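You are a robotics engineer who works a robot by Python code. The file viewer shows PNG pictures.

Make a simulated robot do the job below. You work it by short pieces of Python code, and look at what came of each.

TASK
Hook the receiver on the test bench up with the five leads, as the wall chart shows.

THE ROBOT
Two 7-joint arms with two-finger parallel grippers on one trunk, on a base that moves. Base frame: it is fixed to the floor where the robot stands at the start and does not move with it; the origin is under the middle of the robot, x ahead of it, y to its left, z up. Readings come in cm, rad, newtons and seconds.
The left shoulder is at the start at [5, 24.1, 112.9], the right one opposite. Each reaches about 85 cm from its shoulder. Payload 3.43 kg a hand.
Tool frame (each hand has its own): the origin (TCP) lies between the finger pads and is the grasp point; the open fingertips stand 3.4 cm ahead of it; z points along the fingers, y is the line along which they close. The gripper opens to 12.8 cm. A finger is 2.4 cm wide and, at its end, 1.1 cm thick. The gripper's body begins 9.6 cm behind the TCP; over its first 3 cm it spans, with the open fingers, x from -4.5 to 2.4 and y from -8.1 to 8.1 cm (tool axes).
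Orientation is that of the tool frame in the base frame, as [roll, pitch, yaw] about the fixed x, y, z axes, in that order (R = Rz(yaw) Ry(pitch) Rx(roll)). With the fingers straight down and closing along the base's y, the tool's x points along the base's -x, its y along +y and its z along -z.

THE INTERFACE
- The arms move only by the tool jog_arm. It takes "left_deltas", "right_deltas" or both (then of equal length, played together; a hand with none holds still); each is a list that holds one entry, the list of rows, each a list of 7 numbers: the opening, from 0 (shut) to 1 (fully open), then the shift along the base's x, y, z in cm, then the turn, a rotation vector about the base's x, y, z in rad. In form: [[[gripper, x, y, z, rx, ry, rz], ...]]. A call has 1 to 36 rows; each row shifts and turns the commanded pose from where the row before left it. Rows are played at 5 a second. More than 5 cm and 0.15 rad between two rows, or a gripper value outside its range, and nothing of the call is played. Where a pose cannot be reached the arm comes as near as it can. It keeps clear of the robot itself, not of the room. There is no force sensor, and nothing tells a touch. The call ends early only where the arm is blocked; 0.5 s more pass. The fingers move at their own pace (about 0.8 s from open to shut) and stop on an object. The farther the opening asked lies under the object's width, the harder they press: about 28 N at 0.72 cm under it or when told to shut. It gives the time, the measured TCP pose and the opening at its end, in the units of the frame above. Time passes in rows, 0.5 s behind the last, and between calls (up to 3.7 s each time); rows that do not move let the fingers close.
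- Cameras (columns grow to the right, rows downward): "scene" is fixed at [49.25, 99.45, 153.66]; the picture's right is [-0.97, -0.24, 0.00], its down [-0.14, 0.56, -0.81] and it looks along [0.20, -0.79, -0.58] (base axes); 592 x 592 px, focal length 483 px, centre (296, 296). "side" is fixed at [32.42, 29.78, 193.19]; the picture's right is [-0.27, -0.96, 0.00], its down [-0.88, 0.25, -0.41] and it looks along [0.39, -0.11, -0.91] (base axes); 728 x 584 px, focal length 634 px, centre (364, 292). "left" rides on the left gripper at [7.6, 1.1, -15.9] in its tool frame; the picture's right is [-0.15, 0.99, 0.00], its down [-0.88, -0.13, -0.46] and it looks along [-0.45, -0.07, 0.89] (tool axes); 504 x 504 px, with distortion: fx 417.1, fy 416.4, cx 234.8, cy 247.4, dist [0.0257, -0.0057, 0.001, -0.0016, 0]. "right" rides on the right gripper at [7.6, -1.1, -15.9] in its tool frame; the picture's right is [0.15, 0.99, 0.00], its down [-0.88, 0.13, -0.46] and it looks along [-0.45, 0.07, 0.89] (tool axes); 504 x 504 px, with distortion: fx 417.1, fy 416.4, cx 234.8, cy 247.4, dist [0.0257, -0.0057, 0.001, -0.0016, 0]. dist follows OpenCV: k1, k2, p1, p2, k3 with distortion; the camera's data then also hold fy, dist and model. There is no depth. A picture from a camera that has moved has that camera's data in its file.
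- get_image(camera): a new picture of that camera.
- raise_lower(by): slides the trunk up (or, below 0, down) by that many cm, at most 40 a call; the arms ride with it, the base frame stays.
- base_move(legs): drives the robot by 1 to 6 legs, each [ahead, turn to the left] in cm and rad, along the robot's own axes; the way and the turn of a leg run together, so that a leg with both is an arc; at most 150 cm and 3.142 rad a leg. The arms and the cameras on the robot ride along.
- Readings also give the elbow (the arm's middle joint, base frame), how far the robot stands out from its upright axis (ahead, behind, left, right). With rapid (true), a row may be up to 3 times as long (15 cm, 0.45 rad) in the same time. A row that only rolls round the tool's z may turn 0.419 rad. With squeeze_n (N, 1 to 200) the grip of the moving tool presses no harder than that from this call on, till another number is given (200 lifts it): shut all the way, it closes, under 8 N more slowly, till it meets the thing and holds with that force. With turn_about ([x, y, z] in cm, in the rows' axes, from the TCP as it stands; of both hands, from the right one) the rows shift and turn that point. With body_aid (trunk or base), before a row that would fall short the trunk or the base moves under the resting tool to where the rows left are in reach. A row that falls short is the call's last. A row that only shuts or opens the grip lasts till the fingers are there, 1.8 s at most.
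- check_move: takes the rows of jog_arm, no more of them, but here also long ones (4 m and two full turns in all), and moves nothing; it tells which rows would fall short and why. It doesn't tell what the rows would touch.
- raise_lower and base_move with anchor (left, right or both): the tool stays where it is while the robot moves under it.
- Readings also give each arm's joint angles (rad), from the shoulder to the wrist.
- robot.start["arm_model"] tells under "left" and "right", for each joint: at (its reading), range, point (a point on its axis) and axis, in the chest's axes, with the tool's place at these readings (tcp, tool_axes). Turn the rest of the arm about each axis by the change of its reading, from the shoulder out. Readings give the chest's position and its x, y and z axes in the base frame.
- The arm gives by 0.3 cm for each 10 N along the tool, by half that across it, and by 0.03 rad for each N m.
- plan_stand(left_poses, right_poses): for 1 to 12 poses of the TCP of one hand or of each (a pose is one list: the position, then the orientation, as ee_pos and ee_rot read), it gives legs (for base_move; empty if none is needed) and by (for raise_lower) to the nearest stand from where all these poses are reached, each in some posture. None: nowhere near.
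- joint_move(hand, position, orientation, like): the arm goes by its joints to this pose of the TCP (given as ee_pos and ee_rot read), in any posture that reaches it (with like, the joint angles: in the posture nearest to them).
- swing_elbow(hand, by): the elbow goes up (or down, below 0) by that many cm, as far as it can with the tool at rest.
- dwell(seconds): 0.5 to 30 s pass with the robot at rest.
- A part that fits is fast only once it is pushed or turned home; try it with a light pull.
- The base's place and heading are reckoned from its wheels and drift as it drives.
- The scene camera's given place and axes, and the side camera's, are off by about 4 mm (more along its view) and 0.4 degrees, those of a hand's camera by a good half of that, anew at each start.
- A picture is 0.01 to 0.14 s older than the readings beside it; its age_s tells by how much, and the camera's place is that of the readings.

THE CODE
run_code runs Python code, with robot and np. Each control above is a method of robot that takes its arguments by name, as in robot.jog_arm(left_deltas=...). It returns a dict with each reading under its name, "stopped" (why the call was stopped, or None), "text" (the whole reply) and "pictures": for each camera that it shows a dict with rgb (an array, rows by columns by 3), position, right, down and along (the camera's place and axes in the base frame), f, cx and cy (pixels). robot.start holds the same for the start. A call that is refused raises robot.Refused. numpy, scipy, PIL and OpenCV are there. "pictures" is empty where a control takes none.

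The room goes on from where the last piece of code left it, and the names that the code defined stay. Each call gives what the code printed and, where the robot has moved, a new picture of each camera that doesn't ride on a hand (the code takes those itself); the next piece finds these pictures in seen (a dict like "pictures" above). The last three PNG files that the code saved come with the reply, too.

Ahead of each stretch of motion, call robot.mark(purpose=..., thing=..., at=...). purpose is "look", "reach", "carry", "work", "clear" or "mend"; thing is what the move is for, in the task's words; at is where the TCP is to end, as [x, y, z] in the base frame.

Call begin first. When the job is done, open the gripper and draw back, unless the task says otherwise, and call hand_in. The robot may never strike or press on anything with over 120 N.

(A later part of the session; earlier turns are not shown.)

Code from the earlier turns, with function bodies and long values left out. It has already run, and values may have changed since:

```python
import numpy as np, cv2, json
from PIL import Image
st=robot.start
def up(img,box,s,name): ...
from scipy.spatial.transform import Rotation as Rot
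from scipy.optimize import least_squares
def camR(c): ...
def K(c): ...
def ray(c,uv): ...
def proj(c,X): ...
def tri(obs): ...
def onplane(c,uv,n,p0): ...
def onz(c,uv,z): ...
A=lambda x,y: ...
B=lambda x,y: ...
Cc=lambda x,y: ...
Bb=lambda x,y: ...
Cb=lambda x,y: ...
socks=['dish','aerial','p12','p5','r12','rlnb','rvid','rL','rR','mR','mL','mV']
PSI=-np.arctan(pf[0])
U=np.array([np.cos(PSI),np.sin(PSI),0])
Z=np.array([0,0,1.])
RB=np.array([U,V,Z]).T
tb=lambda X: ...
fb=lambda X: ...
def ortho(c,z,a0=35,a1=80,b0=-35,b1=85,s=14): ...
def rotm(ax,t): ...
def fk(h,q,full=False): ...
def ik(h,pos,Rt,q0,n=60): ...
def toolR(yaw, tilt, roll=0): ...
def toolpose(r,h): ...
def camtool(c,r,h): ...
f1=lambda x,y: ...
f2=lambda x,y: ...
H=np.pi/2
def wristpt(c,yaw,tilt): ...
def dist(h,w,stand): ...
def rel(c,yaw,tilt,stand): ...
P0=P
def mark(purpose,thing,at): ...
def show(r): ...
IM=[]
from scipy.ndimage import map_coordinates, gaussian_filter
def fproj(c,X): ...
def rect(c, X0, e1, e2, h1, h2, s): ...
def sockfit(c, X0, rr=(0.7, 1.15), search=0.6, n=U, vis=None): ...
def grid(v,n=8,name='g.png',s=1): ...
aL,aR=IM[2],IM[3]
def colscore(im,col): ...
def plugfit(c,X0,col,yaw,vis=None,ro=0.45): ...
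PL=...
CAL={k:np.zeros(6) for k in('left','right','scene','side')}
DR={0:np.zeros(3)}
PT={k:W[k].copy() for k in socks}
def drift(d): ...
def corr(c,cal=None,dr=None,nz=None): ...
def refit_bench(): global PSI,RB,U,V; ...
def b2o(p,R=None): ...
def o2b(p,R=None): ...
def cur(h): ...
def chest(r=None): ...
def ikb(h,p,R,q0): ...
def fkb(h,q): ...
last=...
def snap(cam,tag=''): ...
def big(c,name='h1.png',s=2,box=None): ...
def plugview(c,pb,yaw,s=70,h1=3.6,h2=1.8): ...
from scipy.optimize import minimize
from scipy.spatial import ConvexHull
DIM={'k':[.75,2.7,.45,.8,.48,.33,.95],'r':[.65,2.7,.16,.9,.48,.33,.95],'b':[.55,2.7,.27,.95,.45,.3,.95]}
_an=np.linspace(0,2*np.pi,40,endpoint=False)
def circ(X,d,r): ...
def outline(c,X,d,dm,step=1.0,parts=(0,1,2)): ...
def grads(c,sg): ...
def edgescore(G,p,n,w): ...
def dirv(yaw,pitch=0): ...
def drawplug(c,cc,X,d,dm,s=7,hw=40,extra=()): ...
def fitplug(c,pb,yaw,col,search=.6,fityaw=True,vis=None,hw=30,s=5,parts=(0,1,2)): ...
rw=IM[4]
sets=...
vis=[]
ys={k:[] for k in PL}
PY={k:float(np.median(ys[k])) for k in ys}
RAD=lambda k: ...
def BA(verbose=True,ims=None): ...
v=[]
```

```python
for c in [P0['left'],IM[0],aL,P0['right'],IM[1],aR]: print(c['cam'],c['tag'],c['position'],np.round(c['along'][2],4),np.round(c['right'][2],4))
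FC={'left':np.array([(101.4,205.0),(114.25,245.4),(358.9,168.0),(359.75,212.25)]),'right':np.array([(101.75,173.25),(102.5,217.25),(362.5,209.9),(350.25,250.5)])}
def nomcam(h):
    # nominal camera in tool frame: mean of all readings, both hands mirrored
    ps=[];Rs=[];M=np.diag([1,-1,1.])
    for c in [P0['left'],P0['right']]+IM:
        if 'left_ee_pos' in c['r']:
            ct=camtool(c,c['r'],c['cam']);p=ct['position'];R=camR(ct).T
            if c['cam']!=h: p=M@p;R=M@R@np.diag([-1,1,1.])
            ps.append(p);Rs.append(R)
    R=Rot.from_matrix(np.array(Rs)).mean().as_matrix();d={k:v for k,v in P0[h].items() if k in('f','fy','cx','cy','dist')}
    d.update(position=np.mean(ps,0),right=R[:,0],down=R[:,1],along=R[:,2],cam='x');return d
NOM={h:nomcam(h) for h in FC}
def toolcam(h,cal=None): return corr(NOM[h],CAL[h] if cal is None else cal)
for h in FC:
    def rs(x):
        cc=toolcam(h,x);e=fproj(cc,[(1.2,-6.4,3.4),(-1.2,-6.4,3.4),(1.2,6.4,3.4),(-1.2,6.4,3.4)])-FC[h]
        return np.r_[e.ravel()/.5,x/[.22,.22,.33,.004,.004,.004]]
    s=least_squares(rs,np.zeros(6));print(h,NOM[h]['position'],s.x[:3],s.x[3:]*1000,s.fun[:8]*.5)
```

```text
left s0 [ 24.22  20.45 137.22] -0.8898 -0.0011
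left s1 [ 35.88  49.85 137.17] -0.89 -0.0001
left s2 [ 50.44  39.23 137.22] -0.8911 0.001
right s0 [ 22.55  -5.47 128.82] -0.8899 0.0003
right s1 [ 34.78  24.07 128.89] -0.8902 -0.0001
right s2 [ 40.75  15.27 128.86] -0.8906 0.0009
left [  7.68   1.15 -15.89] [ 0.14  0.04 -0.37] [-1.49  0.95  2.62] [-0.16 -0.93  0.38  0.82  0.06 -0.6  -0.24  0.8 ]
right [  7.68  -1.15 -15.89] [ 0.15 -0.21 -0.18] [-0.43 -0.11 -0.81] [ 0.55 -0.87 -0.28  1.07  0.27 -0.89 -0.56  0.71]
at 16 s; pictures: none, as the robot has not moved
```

```python
FP=np.array([1.15,0,3.4])
def BA(verbose=True,ims=None):
    ims=ims or [c for c in list(P0.values())+IM if c.get('obs')]
    for h in FC: NOM[h]=nomcam(h)
    names=[k for k in PT if any(k in c['obs'] for c in ims)];sts=sorted({c['st'] for c in ims if c['cam'] in('left','right')}-{0})
    hi=[c for c in ims if c['cam'] in('left','right')];cams=list(CAL)
    x0=np.r_[np.concatenate([CAL[k] for k in cams]),np.concatenate([DR.get(s,np.zeros(3)) for s in sts]),np.concatenate([PT[k] for k in names]),np.concatenate([c.get('nz',np.zeros(6)) for c in hi]),FP]
    o1=24;o2=o1+3*len(sts);o3=o2+3*len(names)
    def unpack(x):
        cal={k:x[6*i:6*i+6] for i,k in enumerate(cams)};dr={0:np.zeros(3)};dr.update({s:x[o1+3*i:o1+3*i+3] for i,s in enumerate(sts)})
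        pt={k:x[o2+3*i:o2+3*i+3] for i,k in enumerate(names)};nz={id(c):x[o3+6*i:o3+6*i+6] for i,c in enumerate(hi)}
        return cal,dr,pt,nz
    cache={}
    def res(x,rep=False):
        cal,dr,pt,nz=unpack(x);r=[]
        for c in ims:
            X=np.array([pt[k] for k in c['obs']]);n_=nz.get(id(c));key=np.r_[cal[c['cam']],dr.get(c['st'],0),0 if n_ is None else n_,X.ravel()].tobytes()
            if key not in cache:
                cc=corr(c,cal[c['cam']],dr.get(c['st']),n_);e=fproj(cc,X)-np.array(list(c['obs'].values()))
                sg=np.array([(.2 if k in socks else .3)*(1 if n_ is not None else 1.3) for k in c['obs']]);cache[key]=e/sg[:,None]
            ew=cache[key];r.append(ew.ravel())
            if rep and (verbose is True or c in ims[-verbose:] if False else (verbose is True or any(c is z for z in ims[-int(verbose):]))): print(c['cam'],c['tag'],len(ew),'rms',np.sqrt((ew**2).mean()).round(2),'worst',list(c['obs'])[np.abs(ew).max(1).argmax()],np.abs(ew).max().round(1),'nz',None if n_ is None else np.r_[n_[:3],n_[3:]*1000])
        for k in cams:
            s_=(0.22,0.004) if k in('left','right') else (0.4,0.007);r.append(cal[k]/np.array([s_[0],s_[0],s_[0]*1.5]+[s_[1]]*3))
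        w,e,zt=x[-3:];r.append((x[-3:]-[1.18,0,3.4])/[.05,.05,.06])
        for h in FC:
            key=np.r_[cal[h],x[-3:]].tobytes()
            if key not in cache: cache[key]=((fproj(toolcam(h,cal[h]),[(w,-6.4-e,zt),(-w,-6.4-e,zt),(w,6.4+e,zt),(-w,6.4+e,zt)])-FC[h])/.6).ravel()
            r.append(cache[key])
        for s in sts: r.append(dr[s]/[2,2,.05])
        for v in nz.values(): r.append(v/np.array([.05]*3+[.0012]*3))
        zs=np.array([pt[k][2] for k in socks]);r.append((zs-zs.mean())/.01)
        xy=np.array([pt[k][:2] for k in socks]);m=xy-xy.mean(0);r.append((m[:,1]*(m[:,0]@m[:,1])/(m[:,1]@m[:,1])-m[:,0])/.02)
        zs=np.array([pt[k][2]-RAD(k) for k in names if k not in socks and not k.startswith('sp')]);r.append((zs-zs.mean())/.04)
        sp=np.array([pt[k][2] for k in names if k.startswith('sp')])
        if len(sp): r.append((sp-sp.mean())/.01)
        return np.concatenate(r)
    sol=least_squares(res,x0,loss='soft_l1',f_scale=2,x_scale='jac',max_nfev=25)
    cal,dr,pt,nz=unpack(sol.x);CAL.update(cal);DR.update(dr);PT.update(pt);FP[:]=sol.x[-3:]
    for c in hi:c['nz']=nz[id(c)]
    refit_bench()
    global ZMAT
    ZMAT=np.mean([pt[k][2]-RAD(k) for k in names if k not in socks and not k.startswith('sp')])
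    if verbose:
        res(sol.x,True);cov=np.linalg.pinv(sol.jac.T@sol.jac);sd=np.sqrt(np.diag(cov))
        for i,k in enumerate(cams[:4 if verbose is True else 2]): print(k,CAL[k][:3],CAL[k][3:]*1000,'sd',sd[6*i:6*i+3],sd[6*i+3:6*i+6]*1000)
        print({s:np.r_[DR[s][:2],DR[s][2]*1000] for s in DR},round(PSI,4),'FP',FP,'ZMAT',round(ZMAT,2),'zsock',PT['dish'][2].round(2),'zsd',sd[o2+2].round(2))
        if verbose is True: print(' '.join(f"{k}{tb(PT[k])}" for k in names if not k.startswith('sp')))
BA()
from scipy.spatial.transform import Slerp
from scipy.ndimage import gaussian_filter1d
GRIP={'left':1.0,'right':1.0}
def mkpath(h,wps,vmax=4.0,wmax=.13,blend=2.0,start=None,acc=3):
    # wps: list of (p,R,g) in bench frame; None keeps the value
    p0,R0=start or cur(h);L_=[(p0,R0,GRIP[h])]
    for p,R,g in wps: L_.append((L_[-1][0] if p is None else np.array(p,float),L_[-1][1] if R is None else R,L_[-1][2] if g is None else g))
    ds=[max(np.linalg.norm(b[0]-a[0])/vmax,Rot.from_matrix(b[1]@a[1].T).magnitude()/wmax,1e-3) for a,b in zip(L_,L_[1:])]
    s=np.r_[0,np.cumsum(ds)];N=600;u=np.linspace(0,s[-1],N)
    pp=np.stack([np.interp(u,s,[l[0][i] for l in L_]) for i in range(3)],1);gg=np.interp(u,s,[l[2] for l in L_])
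    qq=Slerp(s,Rot.from_matrix(np.array([l[1] for l in L_])))(u).as_quat()
    for i in range(1,N):
        if qq[i]@qq[i-1]<0: qq[i]*=-1
    if len(L_)>2 and blend:
        sg=min(blend/vmax/s[-1]*N,N/6);ext=lambda a:np.vstack([2*a[0]-a[:0:-1],a,2*a[-1]-a[-2::-1]])
        pp=gaussian_filter1d(ext(pp),sg,axis=0)[N-1:2*N-1];qq=gaussian_filter1d(ext(qq),sg,axis=0)[N-1:2*N-1]
    n=max(2,int(np.ceil(s[-1]+min(acc-1,2*np.sqrt(s[-1])))));v=np.minimum(1,np.minimum(np.arange(1,n+1),np.arange(n,0,-1))/acc);t=np.cumsum(v)/v.sum()*(N-1)
    out=[]
    for x in t:
        f=lambda a:np.array([np.interp(x,np.arange(N),a[:,i]) for i in range(a.shape[1])])
        out.append((f(pp),Rot.from_quat(f(qq)).as_matrix(),float(np.interp(x,np.arange(N),gg))))
    return (p0,R0),out
def torows(pth):
    (p,R),out=pth;p,R=b2o(p,R);rows=[]
    for pb,Rb,g in out:
        q,Q=b2o(pb,Rb);rows.append([float(np.clip(g,0,1))]+(q-p).tolist()+Rot.from_matrix(Q@R.T).as_rotvec().tolist());p,R=q,Q
    return rows
def chk(**pths):
    r=robot.check_move(**{h+'_deltas':[torows(p)] for h,p in pths.items()});print(r['text'])
def run(verbose=True,kw={},**pths):
    global last
    rows={h:(torows(p) if isinstance(p,tuple) else p) for h,p in pths.items()};n=max(map(len,rows.values()))
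    for h in rows: rows[h]=rows[h]+[[rows[h][-1][0]]+[0.]*6]*(n-len(rows[h]))
    for i in range(0,n,36):
        r=robot.jog_arm(**{h+'_deltas':[v[i:i+36]] for h,v in rows.items()},**kw);last=r
        if r['stopped']: print('STOPPED',r['text']);break
    for h in rows:
        GRIP[h]=rows[h][-1][0];p,R=cur(h)
        if isinstance(pths[h],tuple):
            pt,Rt,_=pths[h][1][-1];err=np.r_[p-pt,Rot.from_matrix(R@Rt.T).as_rotvec()*1000]
        else: err=None
        if verbose: print(h,n,'rows t',r['clock'],'tcp',p,'err',err,'gap',r[h+'_finger_gap'],'q',r[h+'_joint angles'],'chest',r['chest position'][2])
    return r
def grasp_pose(pb,yaw,col,tilt,stip=-.2,hc=.13,roll=0):
    d=dirv(yaw);R=toolR(yaw,tilt,roll);tip=np.array([pb[0],pb[1],pb[2]-DIM[col][0]+hc+1.17*np.sin(tilt)])+d*stip
    return tip-R[:,2]*3.4,R
G=lambda gap:gap/12.8
pg,Rg=grasp_pose(tb(PT['k2']),PY['k2'],'k',.2);print(pg)
pre=pg-Rg[:,2]*6
pth=mkpath('left',[(pre+[-3,3,9],Rg,G(4)),(pre,Rg,G(2.8))],blend=4);print(len(pth[1]));chk(left=pth)
```

```text
scene s0 14 rms 0.46 worst rR 1.1 nz None
right s0 2 rms 0.11 worst w1 0.2 nz [ 0.    0.01  0.    0.17 -0.1   0.1 ]
left s0 3 rms 0.25 worst k2 0.4 nz [-0.   -0.01  0.   -0.14 -0.05 -0.21]
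side s0 22 rms 0.34 worst rf 1.2 nz None
left s1 5 rms 0.52 worst rf 1.0 nz [-0.03  0.03 -0.    0.44  0.4   0.08]
right s1 8 rms 0.29 worst rf 0.6 nz [ 0.03 -0.03 -0.01 -0.31 -0.23 -0.46]
left s2 14 rms 0.34 worst rf 1.0 nz [-0.02 -0.01  0.05 -0.32  0.01  0.  ]
right s2 12 rms 0.27 worst rL 0.5 nz [ 0.01  0.03 -0.04  0.6   0.57 -0.51]
right rw 4 rms 0.22 worst k1 0.4 nz [ 0.01 -0.01  0.01  0.04 -0.52  0.05]
left [ 0.16  0.1  -0.45] [1.17 0.34 2.62] sd [0.04 0.05 0.14] [1.87 1.71 1.53]
right [ 0.22 -0.12 -0.15] [ 4.01 -3.5   0.81] sd [0.04 0.05 0.13] [1.96 1.68 1.48]
scene [ 0.14 -0.01  0.96] [-0.68  1.3  -3.73] sd [0.31 0.25 0.33] [2.33 2.72 4.32]
side [-0.16  0.21  0.5 ] [-0.2  -2.66  0.61] sd [0.28 0.35 0.23] [3.15 2.63 2.7 ]
{0: array([0., 0., 0.]), 1: array([-0.43,  0.38,  6.69]), 2: array([-0.4 ,  0.25,  5.53])} -0.1537 FP [1.16 0.02 3.4 ] ZMAT 81.84 zsock 87.38 zsd 0.15
dish[72.29 72.11 87.38] aerial[72.3  66.52 87.38] p12[72.3  55.36 87.38] p5[72.3  49.4  87.38] r12[72.3  35.94 87.38] rlnb[72.3  30.96 87.38] rvid[72.3  23.99 87.38] rL[72.3  19.51 87.38] rR[72.29 15.07 87.38] mR[72.29 -5.35 87.38] mL[72.3  -9.83 87.38] mV[ 72.3  -14.32  87.38] rf[62.83 37.66 82.47] rn[58.93 38.4  82.5 ] y1[55.02 49.93 82.48] y2[51.04 49.64 82.48] b1[47.24 47.21 82.4 ] b2[43.27 46.83 82.4 ] w1[47.88  5.09 82.49] w2[43.99  4.2  82.49] k1[68.6  19.32 82.58] k2[64.74 20.35 82.59]
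[64.51 19.51 85.54]
16
every row is in reach
at 16 s; pictures: scene, side
```

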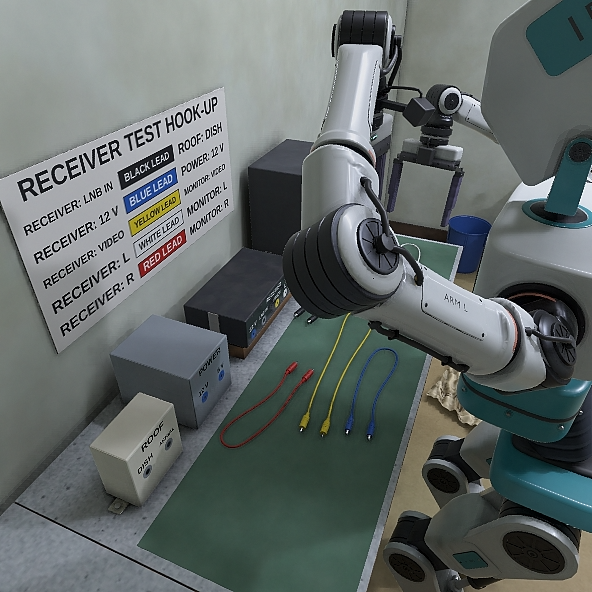

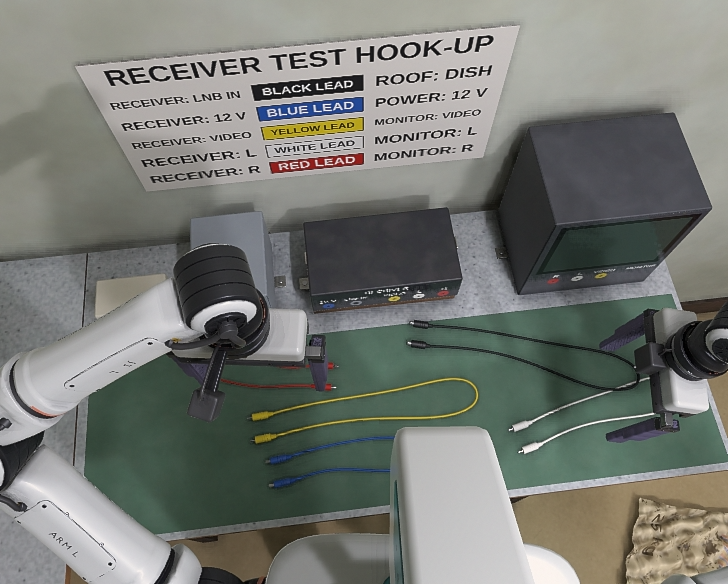

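```python
mark('reach','black lead',b2o(pg))
run(left=pth)
c=snap('left','pre_k2');big(c)
vis=[]
for k in('k1','k2'):
    p,y,uv=fitplug(c,tb(PT[k]),PY[k],'k',search=.6,vis=vis,hw=50,s=6);print(k,p,y,tb(PT[k]))
grid(vis,2,'g.png')
```

```text
left 16 rows t 20.5 tcp [64.17 18.21 91.45] err [-0.02 -0.15  0.03  3.3   0.72  3.88] gap 2.8 q [1.932, -0.229, -2.114, 1.031, -1.037, 1.436, -0.595] chest 112.88
k1 [68.78 18.79 82.58] 1.3100859296986258 [68.6  19.32 82.58]
k2 [65.   20.47 82.59] 1.3107462085240966 [64.74 20.35 82.59]
at 21 s; pictures: scene, side, h1.png, g.png
```

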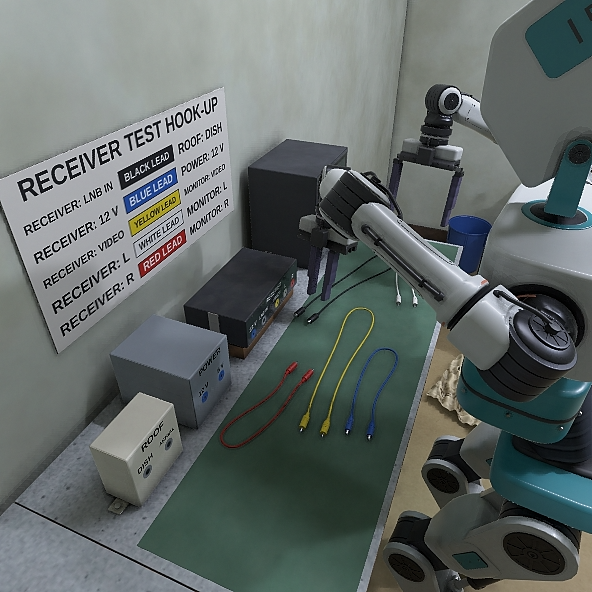

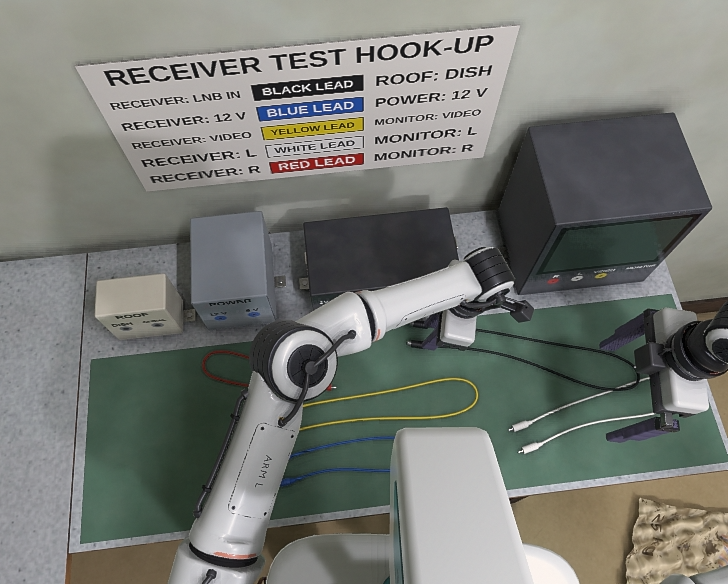

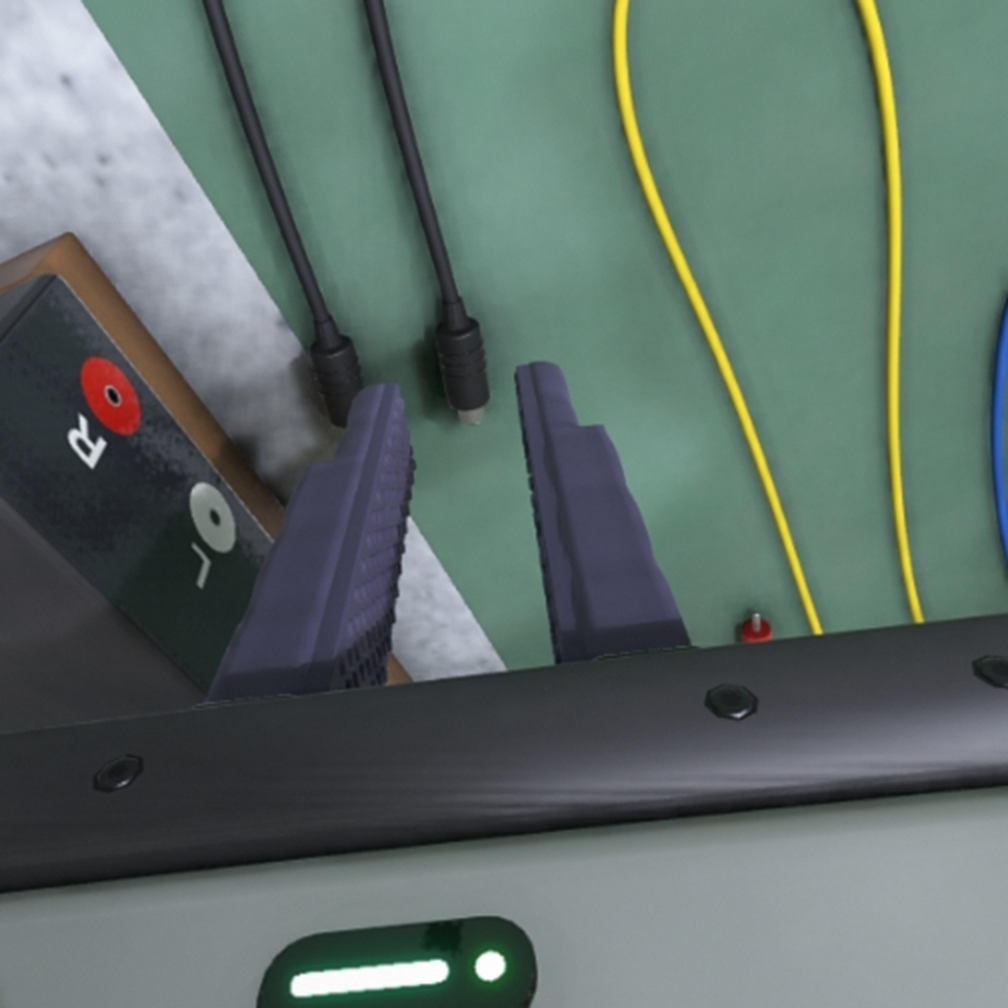

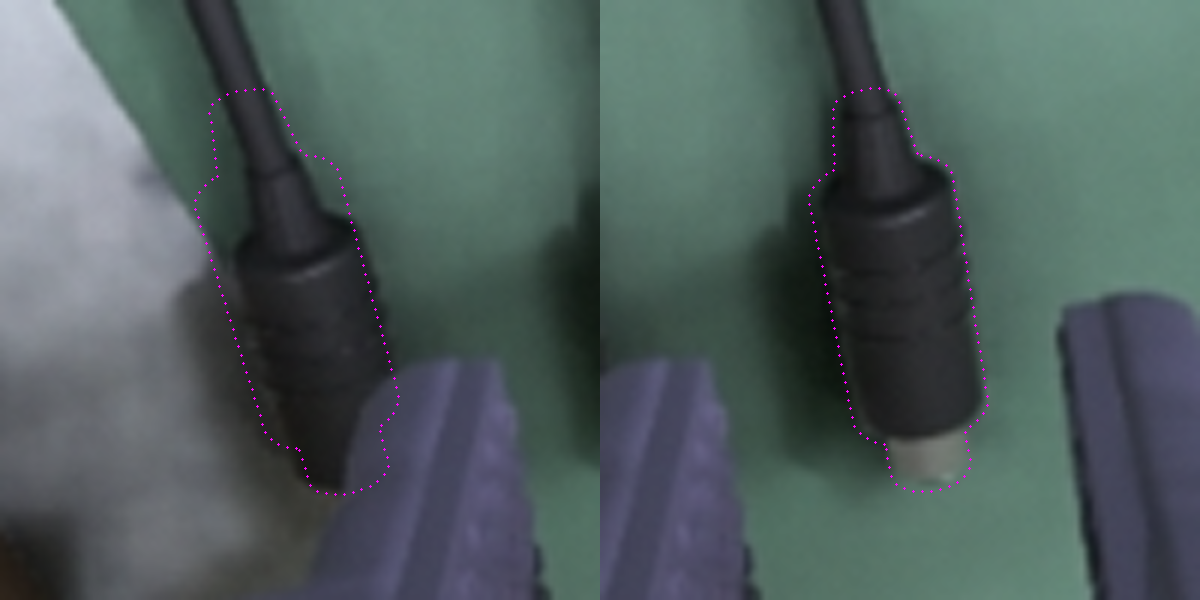

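```python
def fitdims(c,pb,yaw,col,which=(0,1,2,3,4,5,6)):
    cc=corr(c,nz=c.get('nz'));dm0=np.array(DIM[col])
    def f(x):
        dm=dm0.copy();dm[list(which)]+=x[3:]
        return -edgescore(grads(c,.7),*outline(cc,fb(np.array(pb)+[x[0],x[1],0]),RB@dirv(yaw+x[2]*.3),dm))+2*(x[3:]**2).sum()
    n=3+len(which);x=np.zeros(n)
    for it in range(2): x=minimize(f,x,method='Nelder-Mead',options={'initial_simplex':x+np.vstack([np.zeros(n),-np.eye(n)*.05]),'xatol':.003,'fatol':1e-3,'maxiter':3000}).x
    dm=dm0.copy();dm[list(which)]+=x[3:];return np.array(pb)+[x[0],x[1],0],yaw+x[2]*.3,dm
p,y,dm=fitdims(c,[65,20.47,82.55],1.31,'k');print(p,y,dm)
p,y,dm=fitdims(aR,tb(PT['k2']),1.31,'k');print(p,y,dm)
for k in('y2','b1','w1'): print(k,fitdims(aR,tb(PT[k]),PY[k],k[0]))
print(fitdims(IM[1],tb(PT['rn']),PY['rn'],'r'))
```

```text
[65.01 20.5  82.55] 1.2983335498470876 [0.72 2.64 0.4  0.78 0.45 0.3  0.94]
[64.77 20.38 82.59] 1.2935800852372037 [0.7  2.67 0.21 0.75 0.46 0.29 0.97]
y2 (array([51.03, 49.71, 82.48]), np.float64(1.6442161237011859), array([0.58, 2.61, 0.13, 0.84, 0.49, 0.25, 0.95]))
b1 (array([47.24, 47.34, 82.4 ]), np.float64(1.6683535358479575), array([0.49, 2.64, 0.22, 0.87, 0.42, 0.21, 0.91]))
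w1 (array([47.9 ,  4.94, 82.49]), np.float64(1.7939134935423413), array([0.58, 2.42, 0.12, 1.01, 0.46, 0.24, 0.95]))
(array([58.91, 38.39, 82.5 ]), np.float64(-1.7492862883794769), array([0.58, 2.66, 0.13, 0.92, 0.5 , 0.25, 0.95]))
at 21 s; pictures: none, as the robot has not moved
```

```python
DIM={'k':[.7,2.62,.41,.8,.45,.29,.95],'r':[.6,2.62,.15,.9,.47,.25,.95],'b':[.51,2.62,.25,.9,.43,.23,.95]};DIM['y']=DIM['w']=DIM['r']
vis=[]
p,y,uv=fitplug(c,[65,20.5,82.55],1.3,'k',search=.15);c['obs']['k2']=uv;PY['k2']=1.30
def addsocks(c,ks,search=.4,name='g.png',rr=(.7,1.2)):
    vis=[]
    for k in ks: c['obs'][k]=sockfit(corr(c),PT[k],search=search,n=U,vis=vis,rr=rr)
    grid(vis,len(vis),name,2)
addsocks(c,['rR','rL'])
BA(3)
print(tb(PT['k2']))
```

```text
right s2 12 rms 0.34 worst rL 0.7 nz [ 0.04  0.04 -0.04  0.88  0.32 -0.29]
right rw 4 rms 0.21 worst w1 0.3 nz [ 0.04 -0.03  0.01 -0.03 -0.88 -0.34]
left pre_k2 3 rms 0.56 worst k2 1.1 nz [-0.1  -0.01 -0.01 -0.21  0.28  0.22]
left [ 0.16  0.05 -0.53] [-0.05  1.1   2.08] sd [0.04 0.05 0.12] [1.61 1.59 1.49]
right [ 0.21 -0.16 -0.22] [ 2.72 -3.46  0.86] sd [0.04 0.05 0.12] [1.67 1.58 1.44]
{0: array([0., 0., 0.]), 1: array([-0.4 ,  0.43,  7.64]), 2: array([-0.42,  0.26,  5.47])} -0.153 FP [1.16 0.04 3.39] ZMAT 81.88 zsock 87.34 zsd 0.11
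[64.84 20.36 82.59]
at 21 s; pictures: g.png
```

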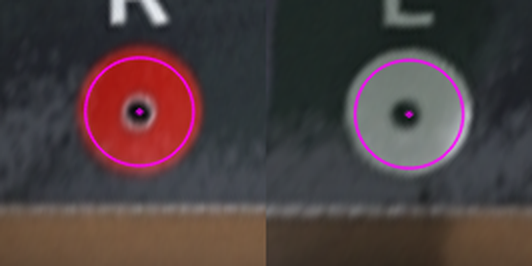

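```python
def toolfrom(c):
    cw=corr(c,nz=c.get('nz'));ct=toolcam(c['cam']);R=camR(cw).T@camR(ct);p=cw['position']-R@ct['position']
    return tb(p),RB.T@R
def intool(c,pb):
    p,R=toolfrom(c);return R.T@(np.array(pb)-p)
s0=toolfrom(c);print(s0[0],cur('left')[0],Rot.from_matrix(s0[1]@cur('left')[1].T).as_rotvec()*1000)
pk=tb(PT['k2']);pg,Rg=grasp_pose(pk,PY['k2'],'k',.2,stip=-.2,hc=.2)
run(left=mkpath('left',[(pg,Rg,G(2.8))],vmax=2,start=s0))
c=snap('left','at_k2');vis=[]
p,y,uv=fitplug(c,pk,PY['k2'],'k',search=.3,vis=vis,hw=70,s=6);print(p,y,pk,'in tool',intool(c,p),'wanted',Rg.T@(pk-pg));grid(vis,1,'g.png');big(c)
```

```text
[64.13 18.18 91.55] [64.17 18.18 91.45] [-1.47 -0.15 -0.73]
left 6 rows t 22.1 tcp [64.56 19.64 85.59] err [-0.05  0.12 -0.07  0.55 -1.77 -0.3 ] gap 2.8 q [1.808, -0.19, -2.129, 1.075, -1.159, 1.351, -0.559] chest 113.08
[64.96 20.28 82.59] 1.287070679781868 [64.84 20.36 82.59] in tool [-0.21  0.01  2.93] wanted [-0.25 -0.    3.18]
at 22 s; pictures: scene, side, g.png, h1.png
```

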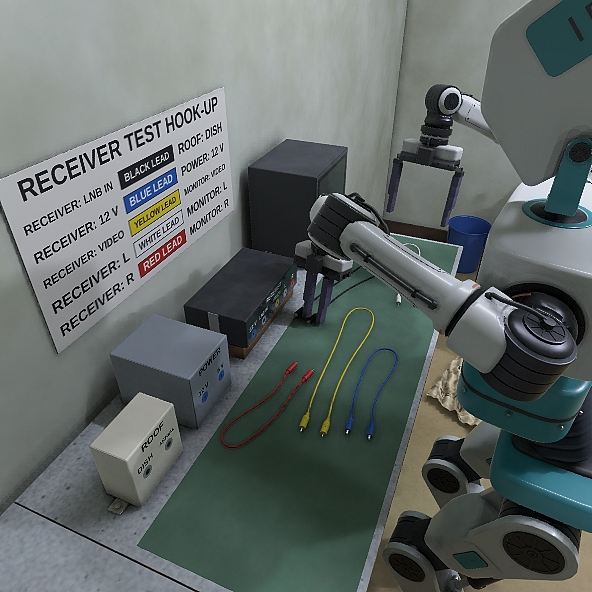

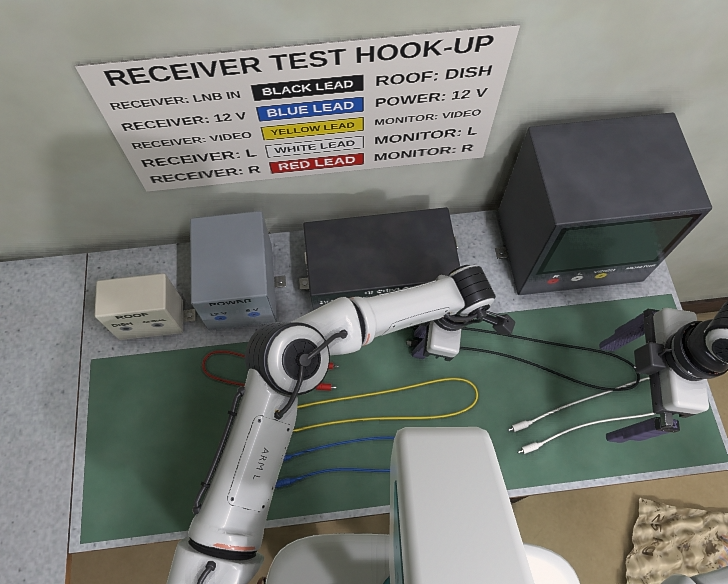

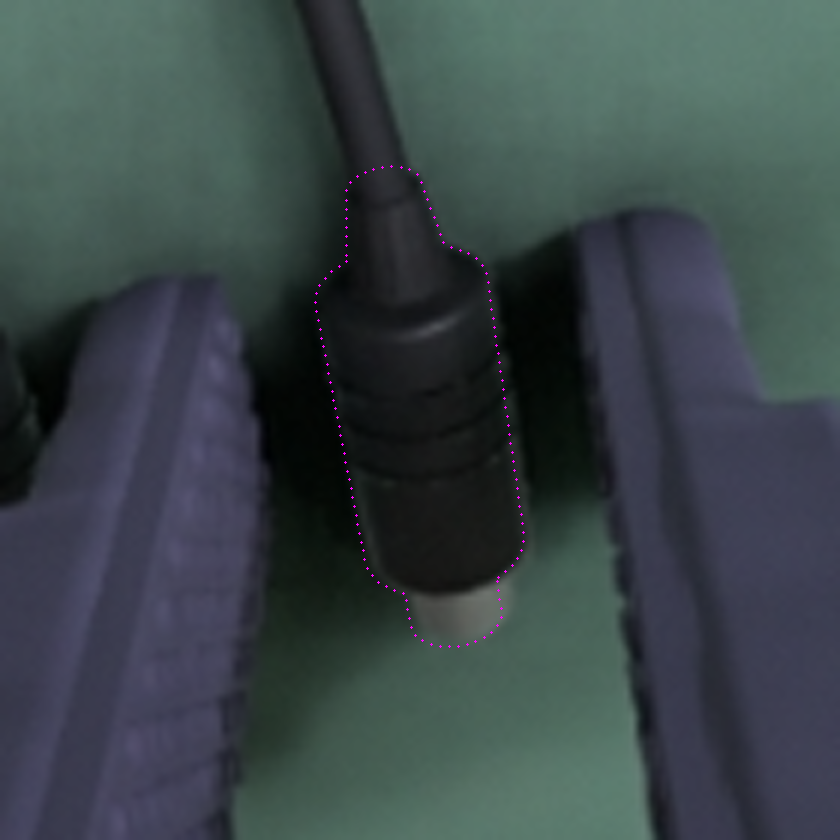

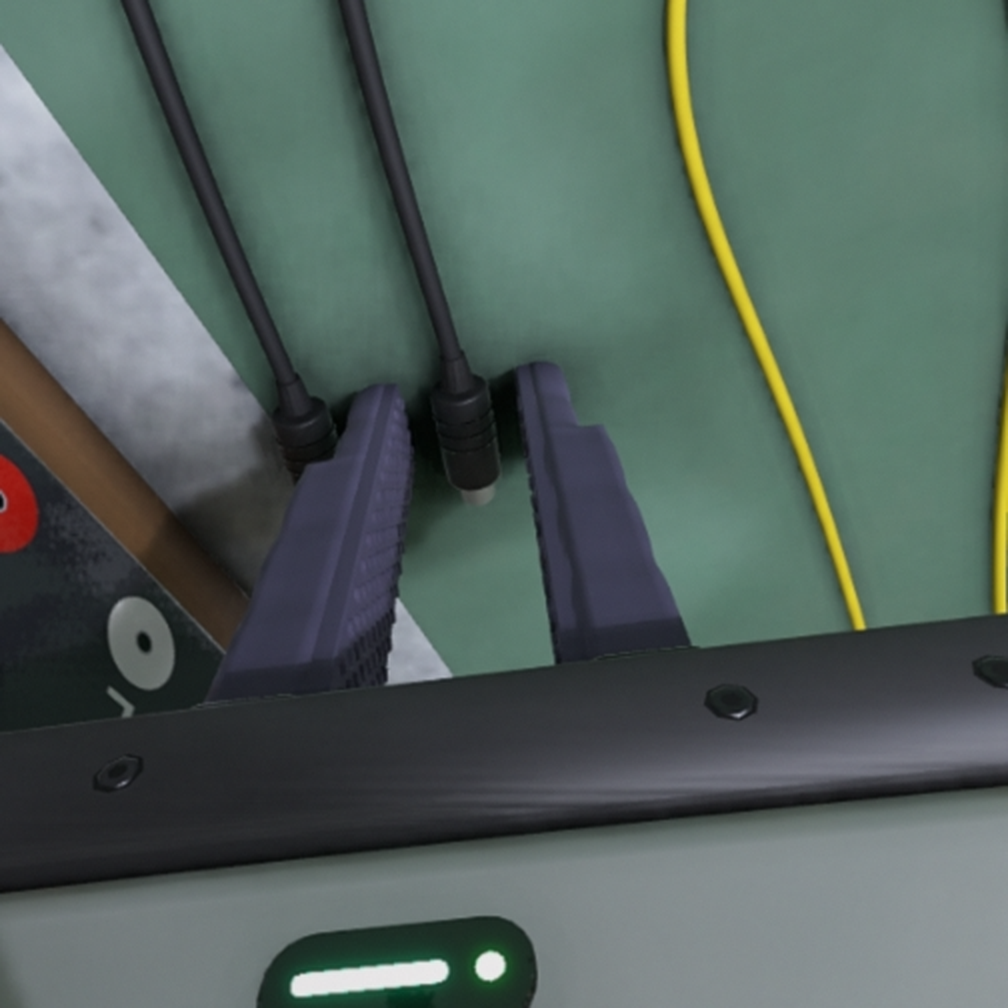

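```python
c['obs']['k2']=uv;addsocks(c,['rL'])
BA(2);pk=tb(PT['k2']);print(pk,'in tool',intool(c,pk),toolfrom(c)[0],cur('left')[0])
at=c
def hold(h,g,n=1): return [[g,0,0,0,0,0,0]]*n
run(left=hold('left',0.0))
c=snap('left','grip_k2');big(c,'g.png',6,(170,150,300,280))
```

```text
left pre_k2 3 rms 0.43 worst k2 0.9 nz [-0.04 -0.02 -0.05 -0.34  0.11  0.15]
left at_k2 2 rms 0.47 worst k2 0.9 nz [-0.04  0.01  0.05  0.09  0.04 -0.06]
left [ 0.22  0.09 -0.63] [0.2  0.7  1.83] sd [0.04 0.04 0.12] [1.49 1.55 1.48]
right [ 0.14 -0.13 -0.29] [ 3.05 -2.5   0.74] sd [0.04 0.05 0.12] [1.57 1.53 1.43]
{0: array([0., 0., 0.]), 1: array([-0.4 ,  0.48,  7.8 ]), 2: array([-0.41,  0.27,  5.45])} -0.1527 FP [1.16 0.06 3.4 ] ZMAT 81.88 zsock 87.34 zsd 0.1
[64.9  20.36 82.59] in tool [-0.25  0.02  3.03] [64.69 19.54 85.51] [64.58 19.63 85.59]
left 1 rows t 22.9 tcp [64.64 19.55 85.7 ] err None gap 1.3 q [1.81, -0.19, -2.128, 1.075, -1.157, 1.351, -0.559] chest 113.08
at 23 s; pictures: scene, side, g.png
```

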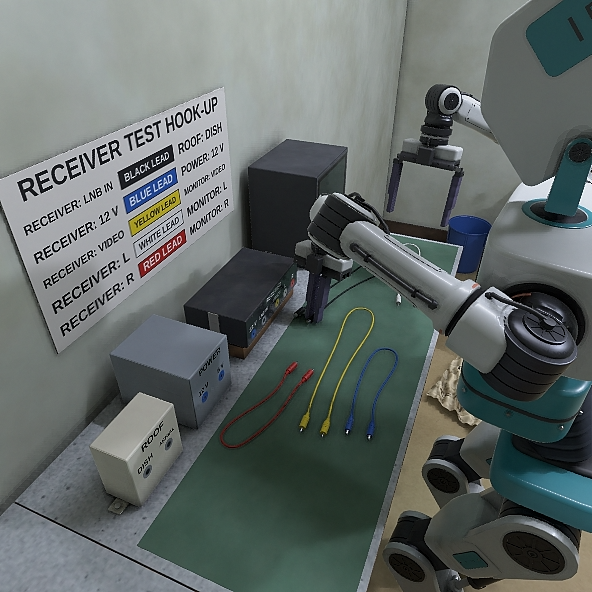

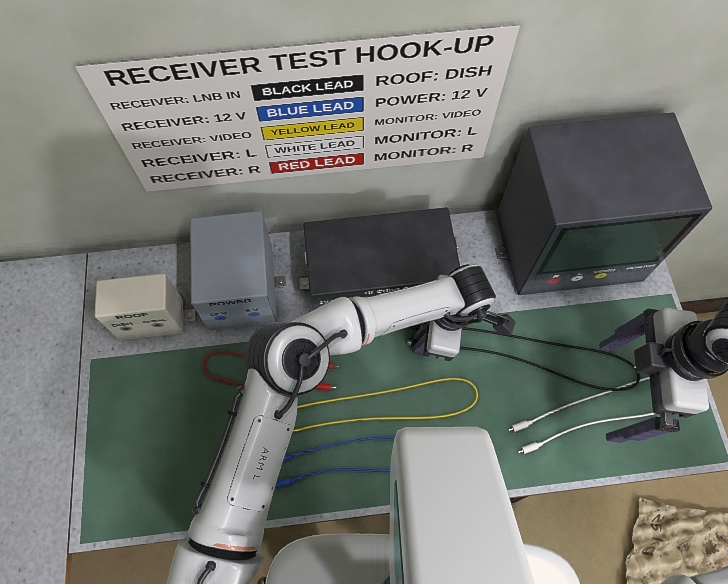

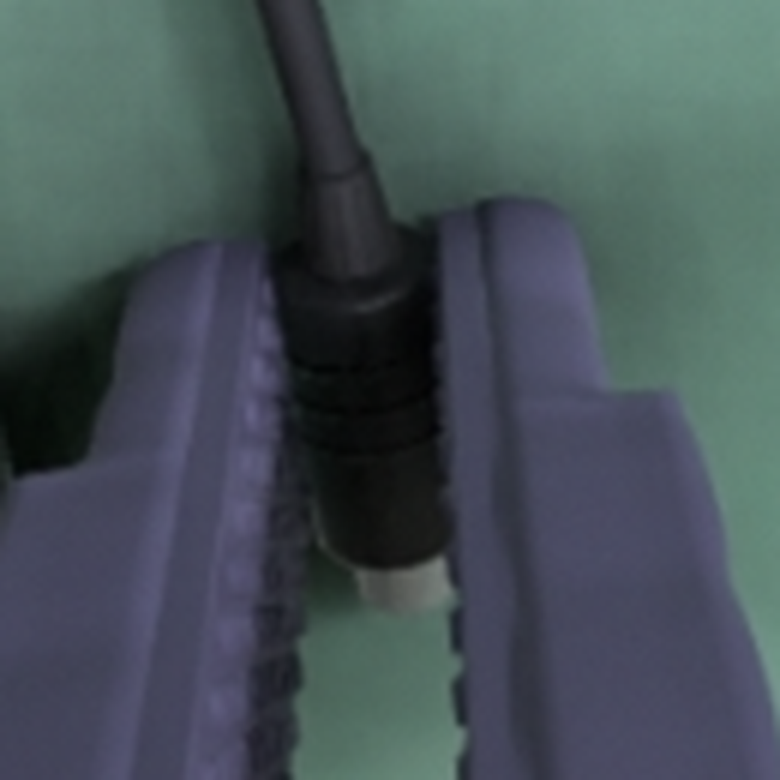

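```python
HELD={}
def sethold(h,at,pk,yaw,col):
    p,R=toolfrom(at);d=R.T@dirv(yaw);d[1]=0;d/=np.linalg.norm(d);pc=R.T@(pk-p);pc[1]=0
    HELD[h]=dict(pc=pc,d=d,col=col);print('held',pc,d,'tilt',np.arctan2(d[2],-d[0]).round(3))
def heldpose(h,pb,yaw,pitch=0):
    Hh=HELD[h];d=Hh['d'];e=np.array([0,1.,0])-d*d[1];e/=np.linalg.norm(e);At=np.array([d,e,np.cross(d,e)]).T
    dw=dirv(yaw,pitch);ew=np.cross(Z,dw);ew/=np.linalg.norm(ew);R=np.array([dw,ew,np.cross(dw,ew)]).T@At.T
    return np.array(pb,float)-R@Hh['pc'],R
def seat(h,k,stand):
    # plug centre with the pin's tip `stand` cm before the face
    dm=DIM[HELD[h]['col']];return tb(PT[k])-[dm[1]/2+dm[3]+stand,0,0]
sethold('left',at,pk,1.30,'k');HELD['left']['img']=c
hp=lambda h,pb,yaw,g=None:heldpose(h,pb,yaw)+(g,)
pth=mkpath('left',[hp('left',[65.1,20.8,87],1.3),hp('left',[68,30,88],1.45),hp('left',[68.3,52,88],1.4),hp('left',[67.6,68,87.6],.35),hp('left',seat('left','dish',2.0),0)],vmax=2.8,wmax=.12,blend=2.0)
print(len(pth[1]));chk(left=pth)
mark('carry','black lead',b2o(pth[1][-1][0]))
run(left=pth)
c=snap('left','pre_dish');big(c)
```

```text
held [-0.25  0.    3.03] [-0.98  0.    0.2 ] tilt 0.199
27
every row is in reach
left 27 rows t 28.8 tcp [67.49 72.21 90.19] err [-0.02 -0.1  -0.08 -1.56  3.15 -0.75] gap 1.3 q [2.086, 1.454, -2.119, 1.731, -1.599, 1.347, -2.716] chest 112.89
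at 29 s; pictures: scene, side, h1.png
```

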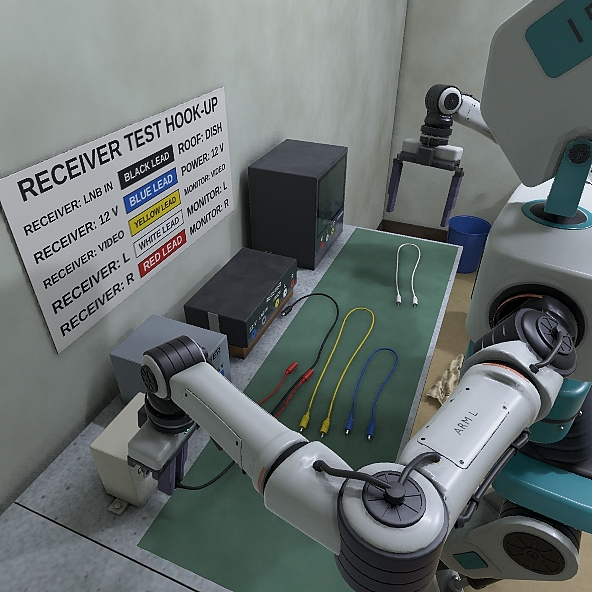

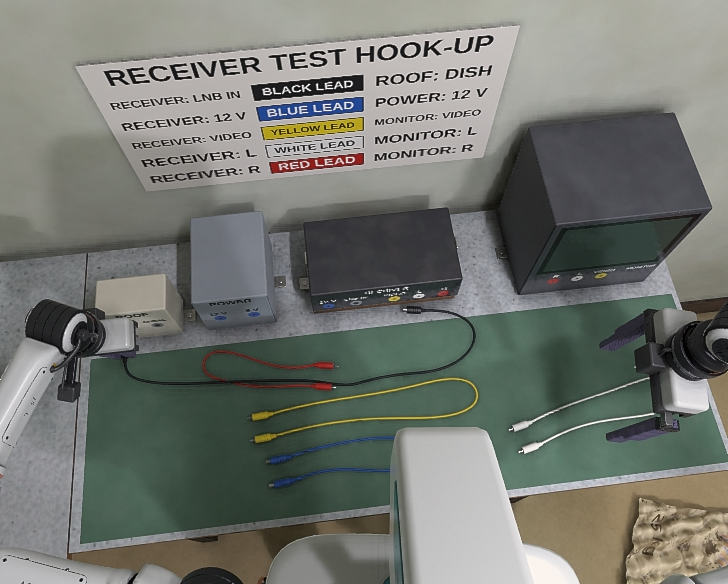

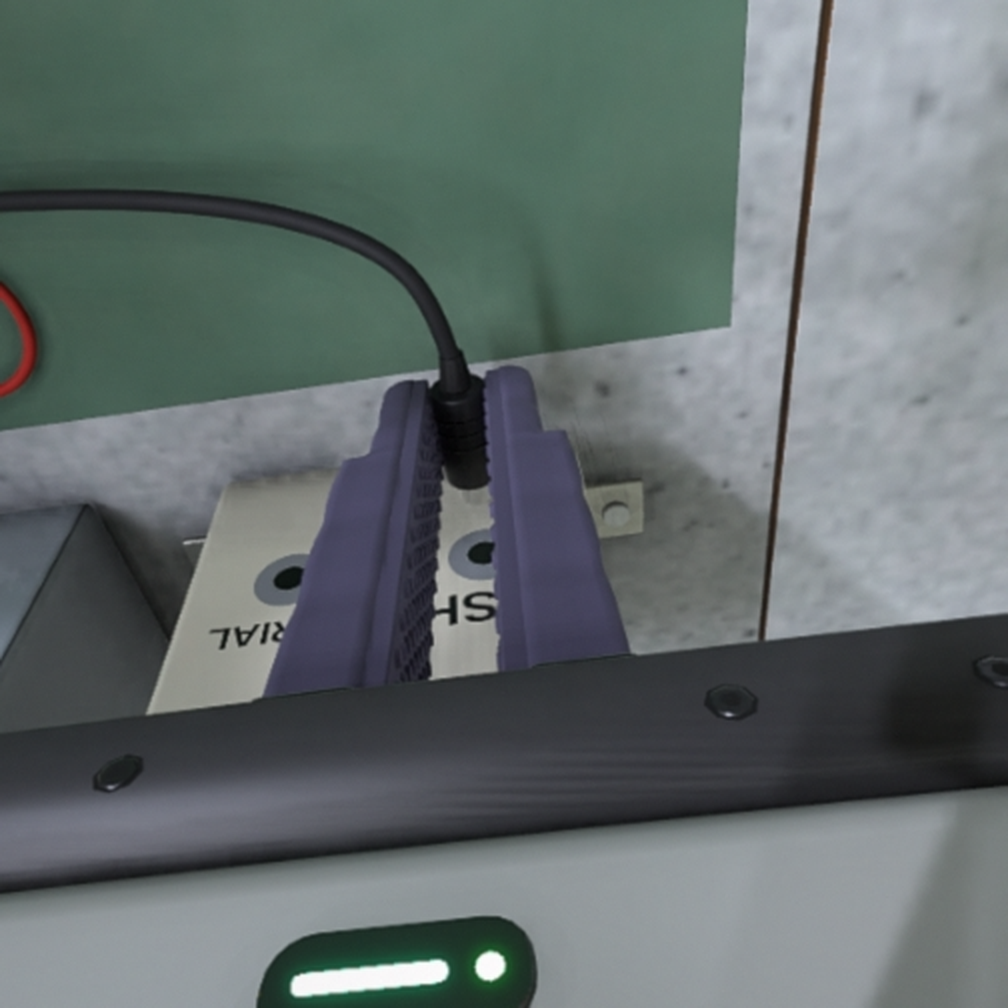

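```python
pre_dish=c
def mapview(c=None,name='map.png',z=None,a0=35,a1=78,b0=-30,b1=90,s=14):
    c=c or seen['side'];c=dict(c,cam='side');cc=corr(c);z=z or ZMAT+.4
    aa,bb=np.meshgrid(np.arange(a1,a0,-1/s),np.arange(b1,b0,-1/s),indexing='ij')
    uv=fproj(cc,fb(np.stack([aa,bb,np.full(aa.shape,z)],-1))).astype(np.float32)
    im=cv2.remap(c['rgb'],uv[...,0],uv[...,1],cv2.INTER_CUBIC)
    for a in range(int(np.ceil(a0/5))*5,int(a1),5):
        y=int((a1-a)*s);cv2.line(im,(0,y),(12,y),(255,255,0),1);cv2.putText(im,str(a),(14,y+4),0,.45,(255,255,0),1)
    for b in range(int(np.ceil(b0/5))*5,int(b1),5):
        x=int((b1-b)*s);cv2.line(im,(x,0),(x,12),(255,255,0),1);cv2.putText(im,str(b),(x-8,26),0,.45,(255,255,0),1)
    Image.fromarray(im).save(name)
mapview(b0=0,b1=80,a0=48,s=20)
big(seen['scene'],'g.png',7,(240,270,380,430))
c=snap('right','look_k1');big(c,'h1.png',6,(0,220,200,350))
```

```text
at 29 s; pictures: map.png, g.png, h1.png
```

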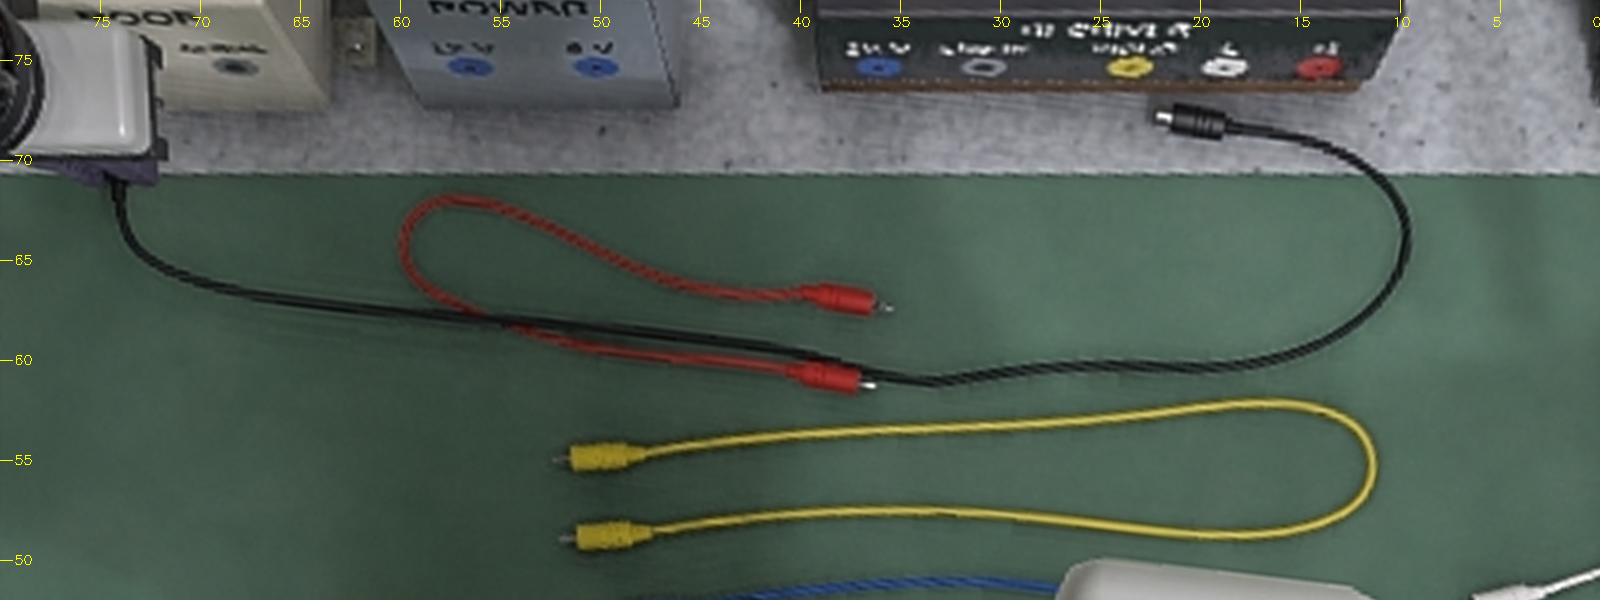

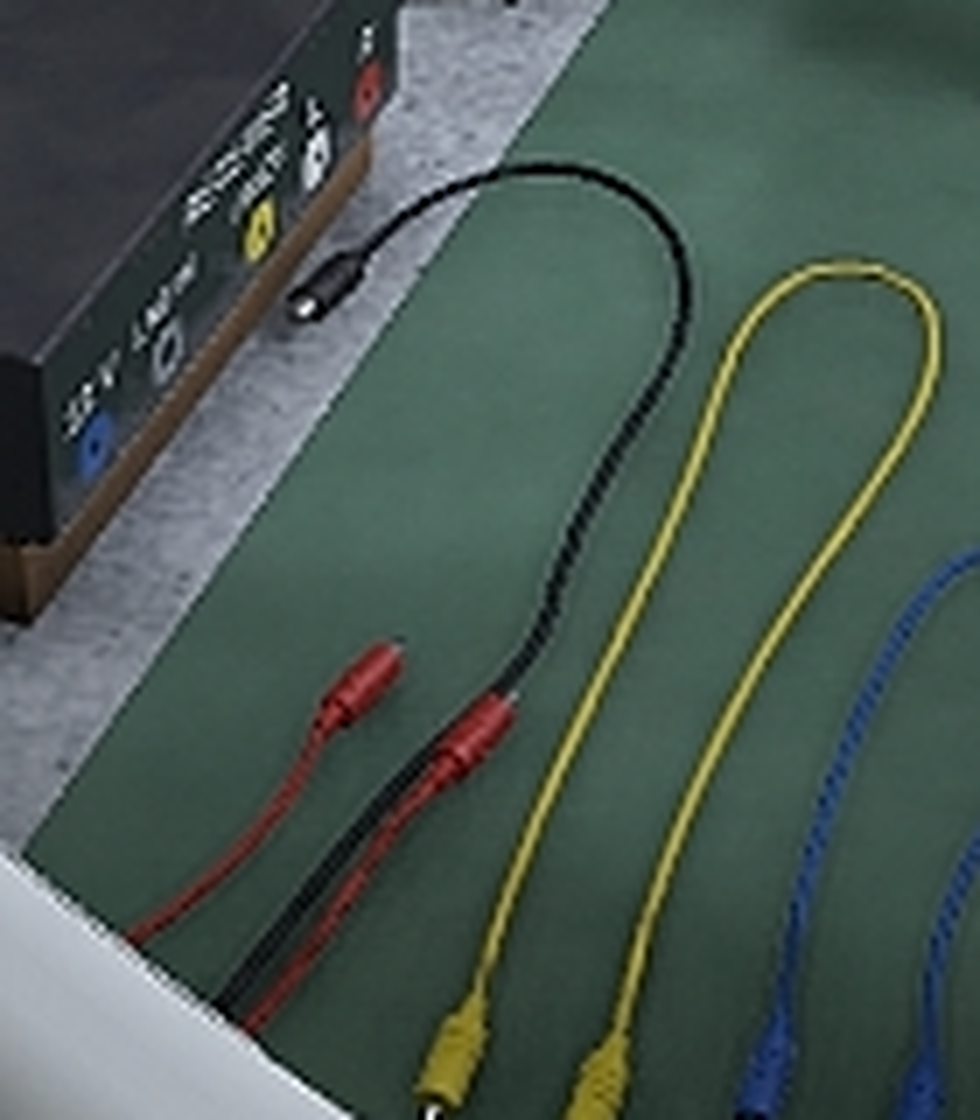

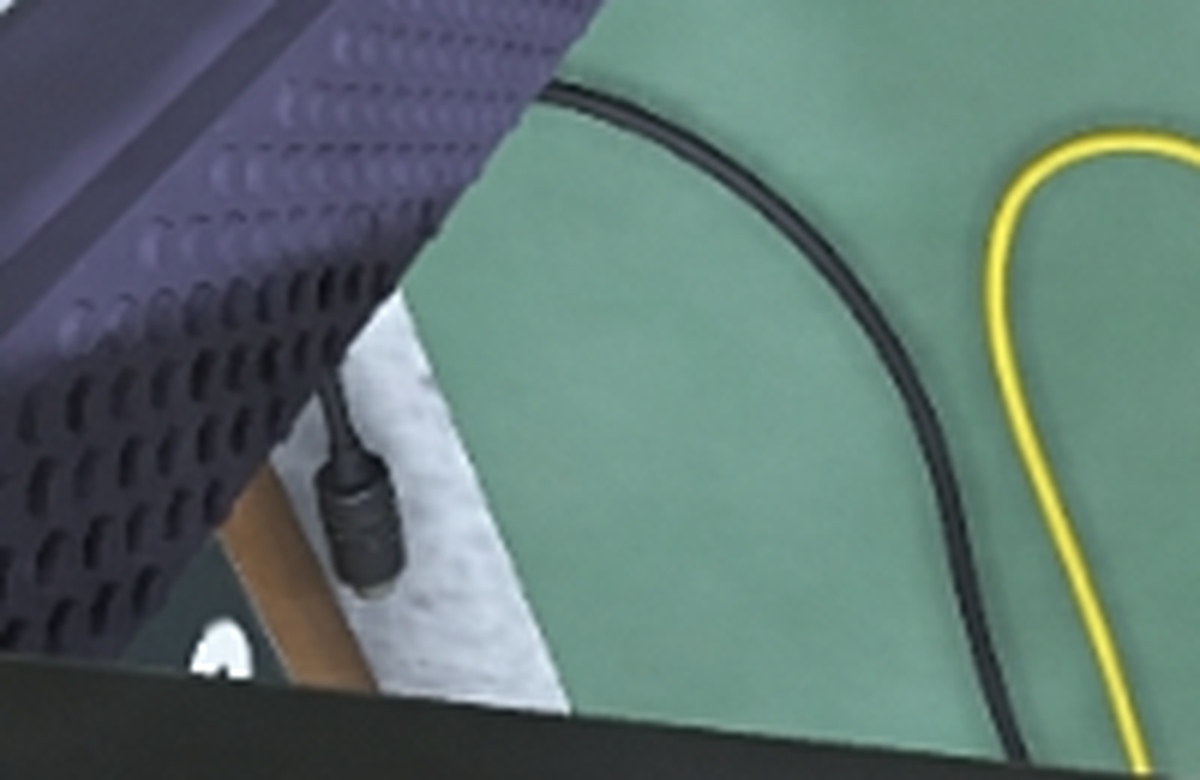

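```python
c=pre_dish;big(c,'g0.png',6,(170,150,300,320))
pth=mkpath('left',[hp('left',[67.0,87.5,87.5],.5)],vmax=2.2)
chk(left=pth);mark('mend','black lead',b2o(pth[1][-1][0]))
run(left=pth)
mapview(snap('side'),b0=0,b1=95,a0=45,s=17)
```

```text
every row is in reach
left 9 rows t 30.9 tcp [66.22 87.27 90.47] err [-0.04  0.18  0.05  4.07 -2.17 -5.74] gap 1.3 q [2.044, 1.557, -2.028, 1.419, -1.669, 1.41, -2.621] chest 112.89
at 31 s; pictures: scene, side, g0.png, map.png
```

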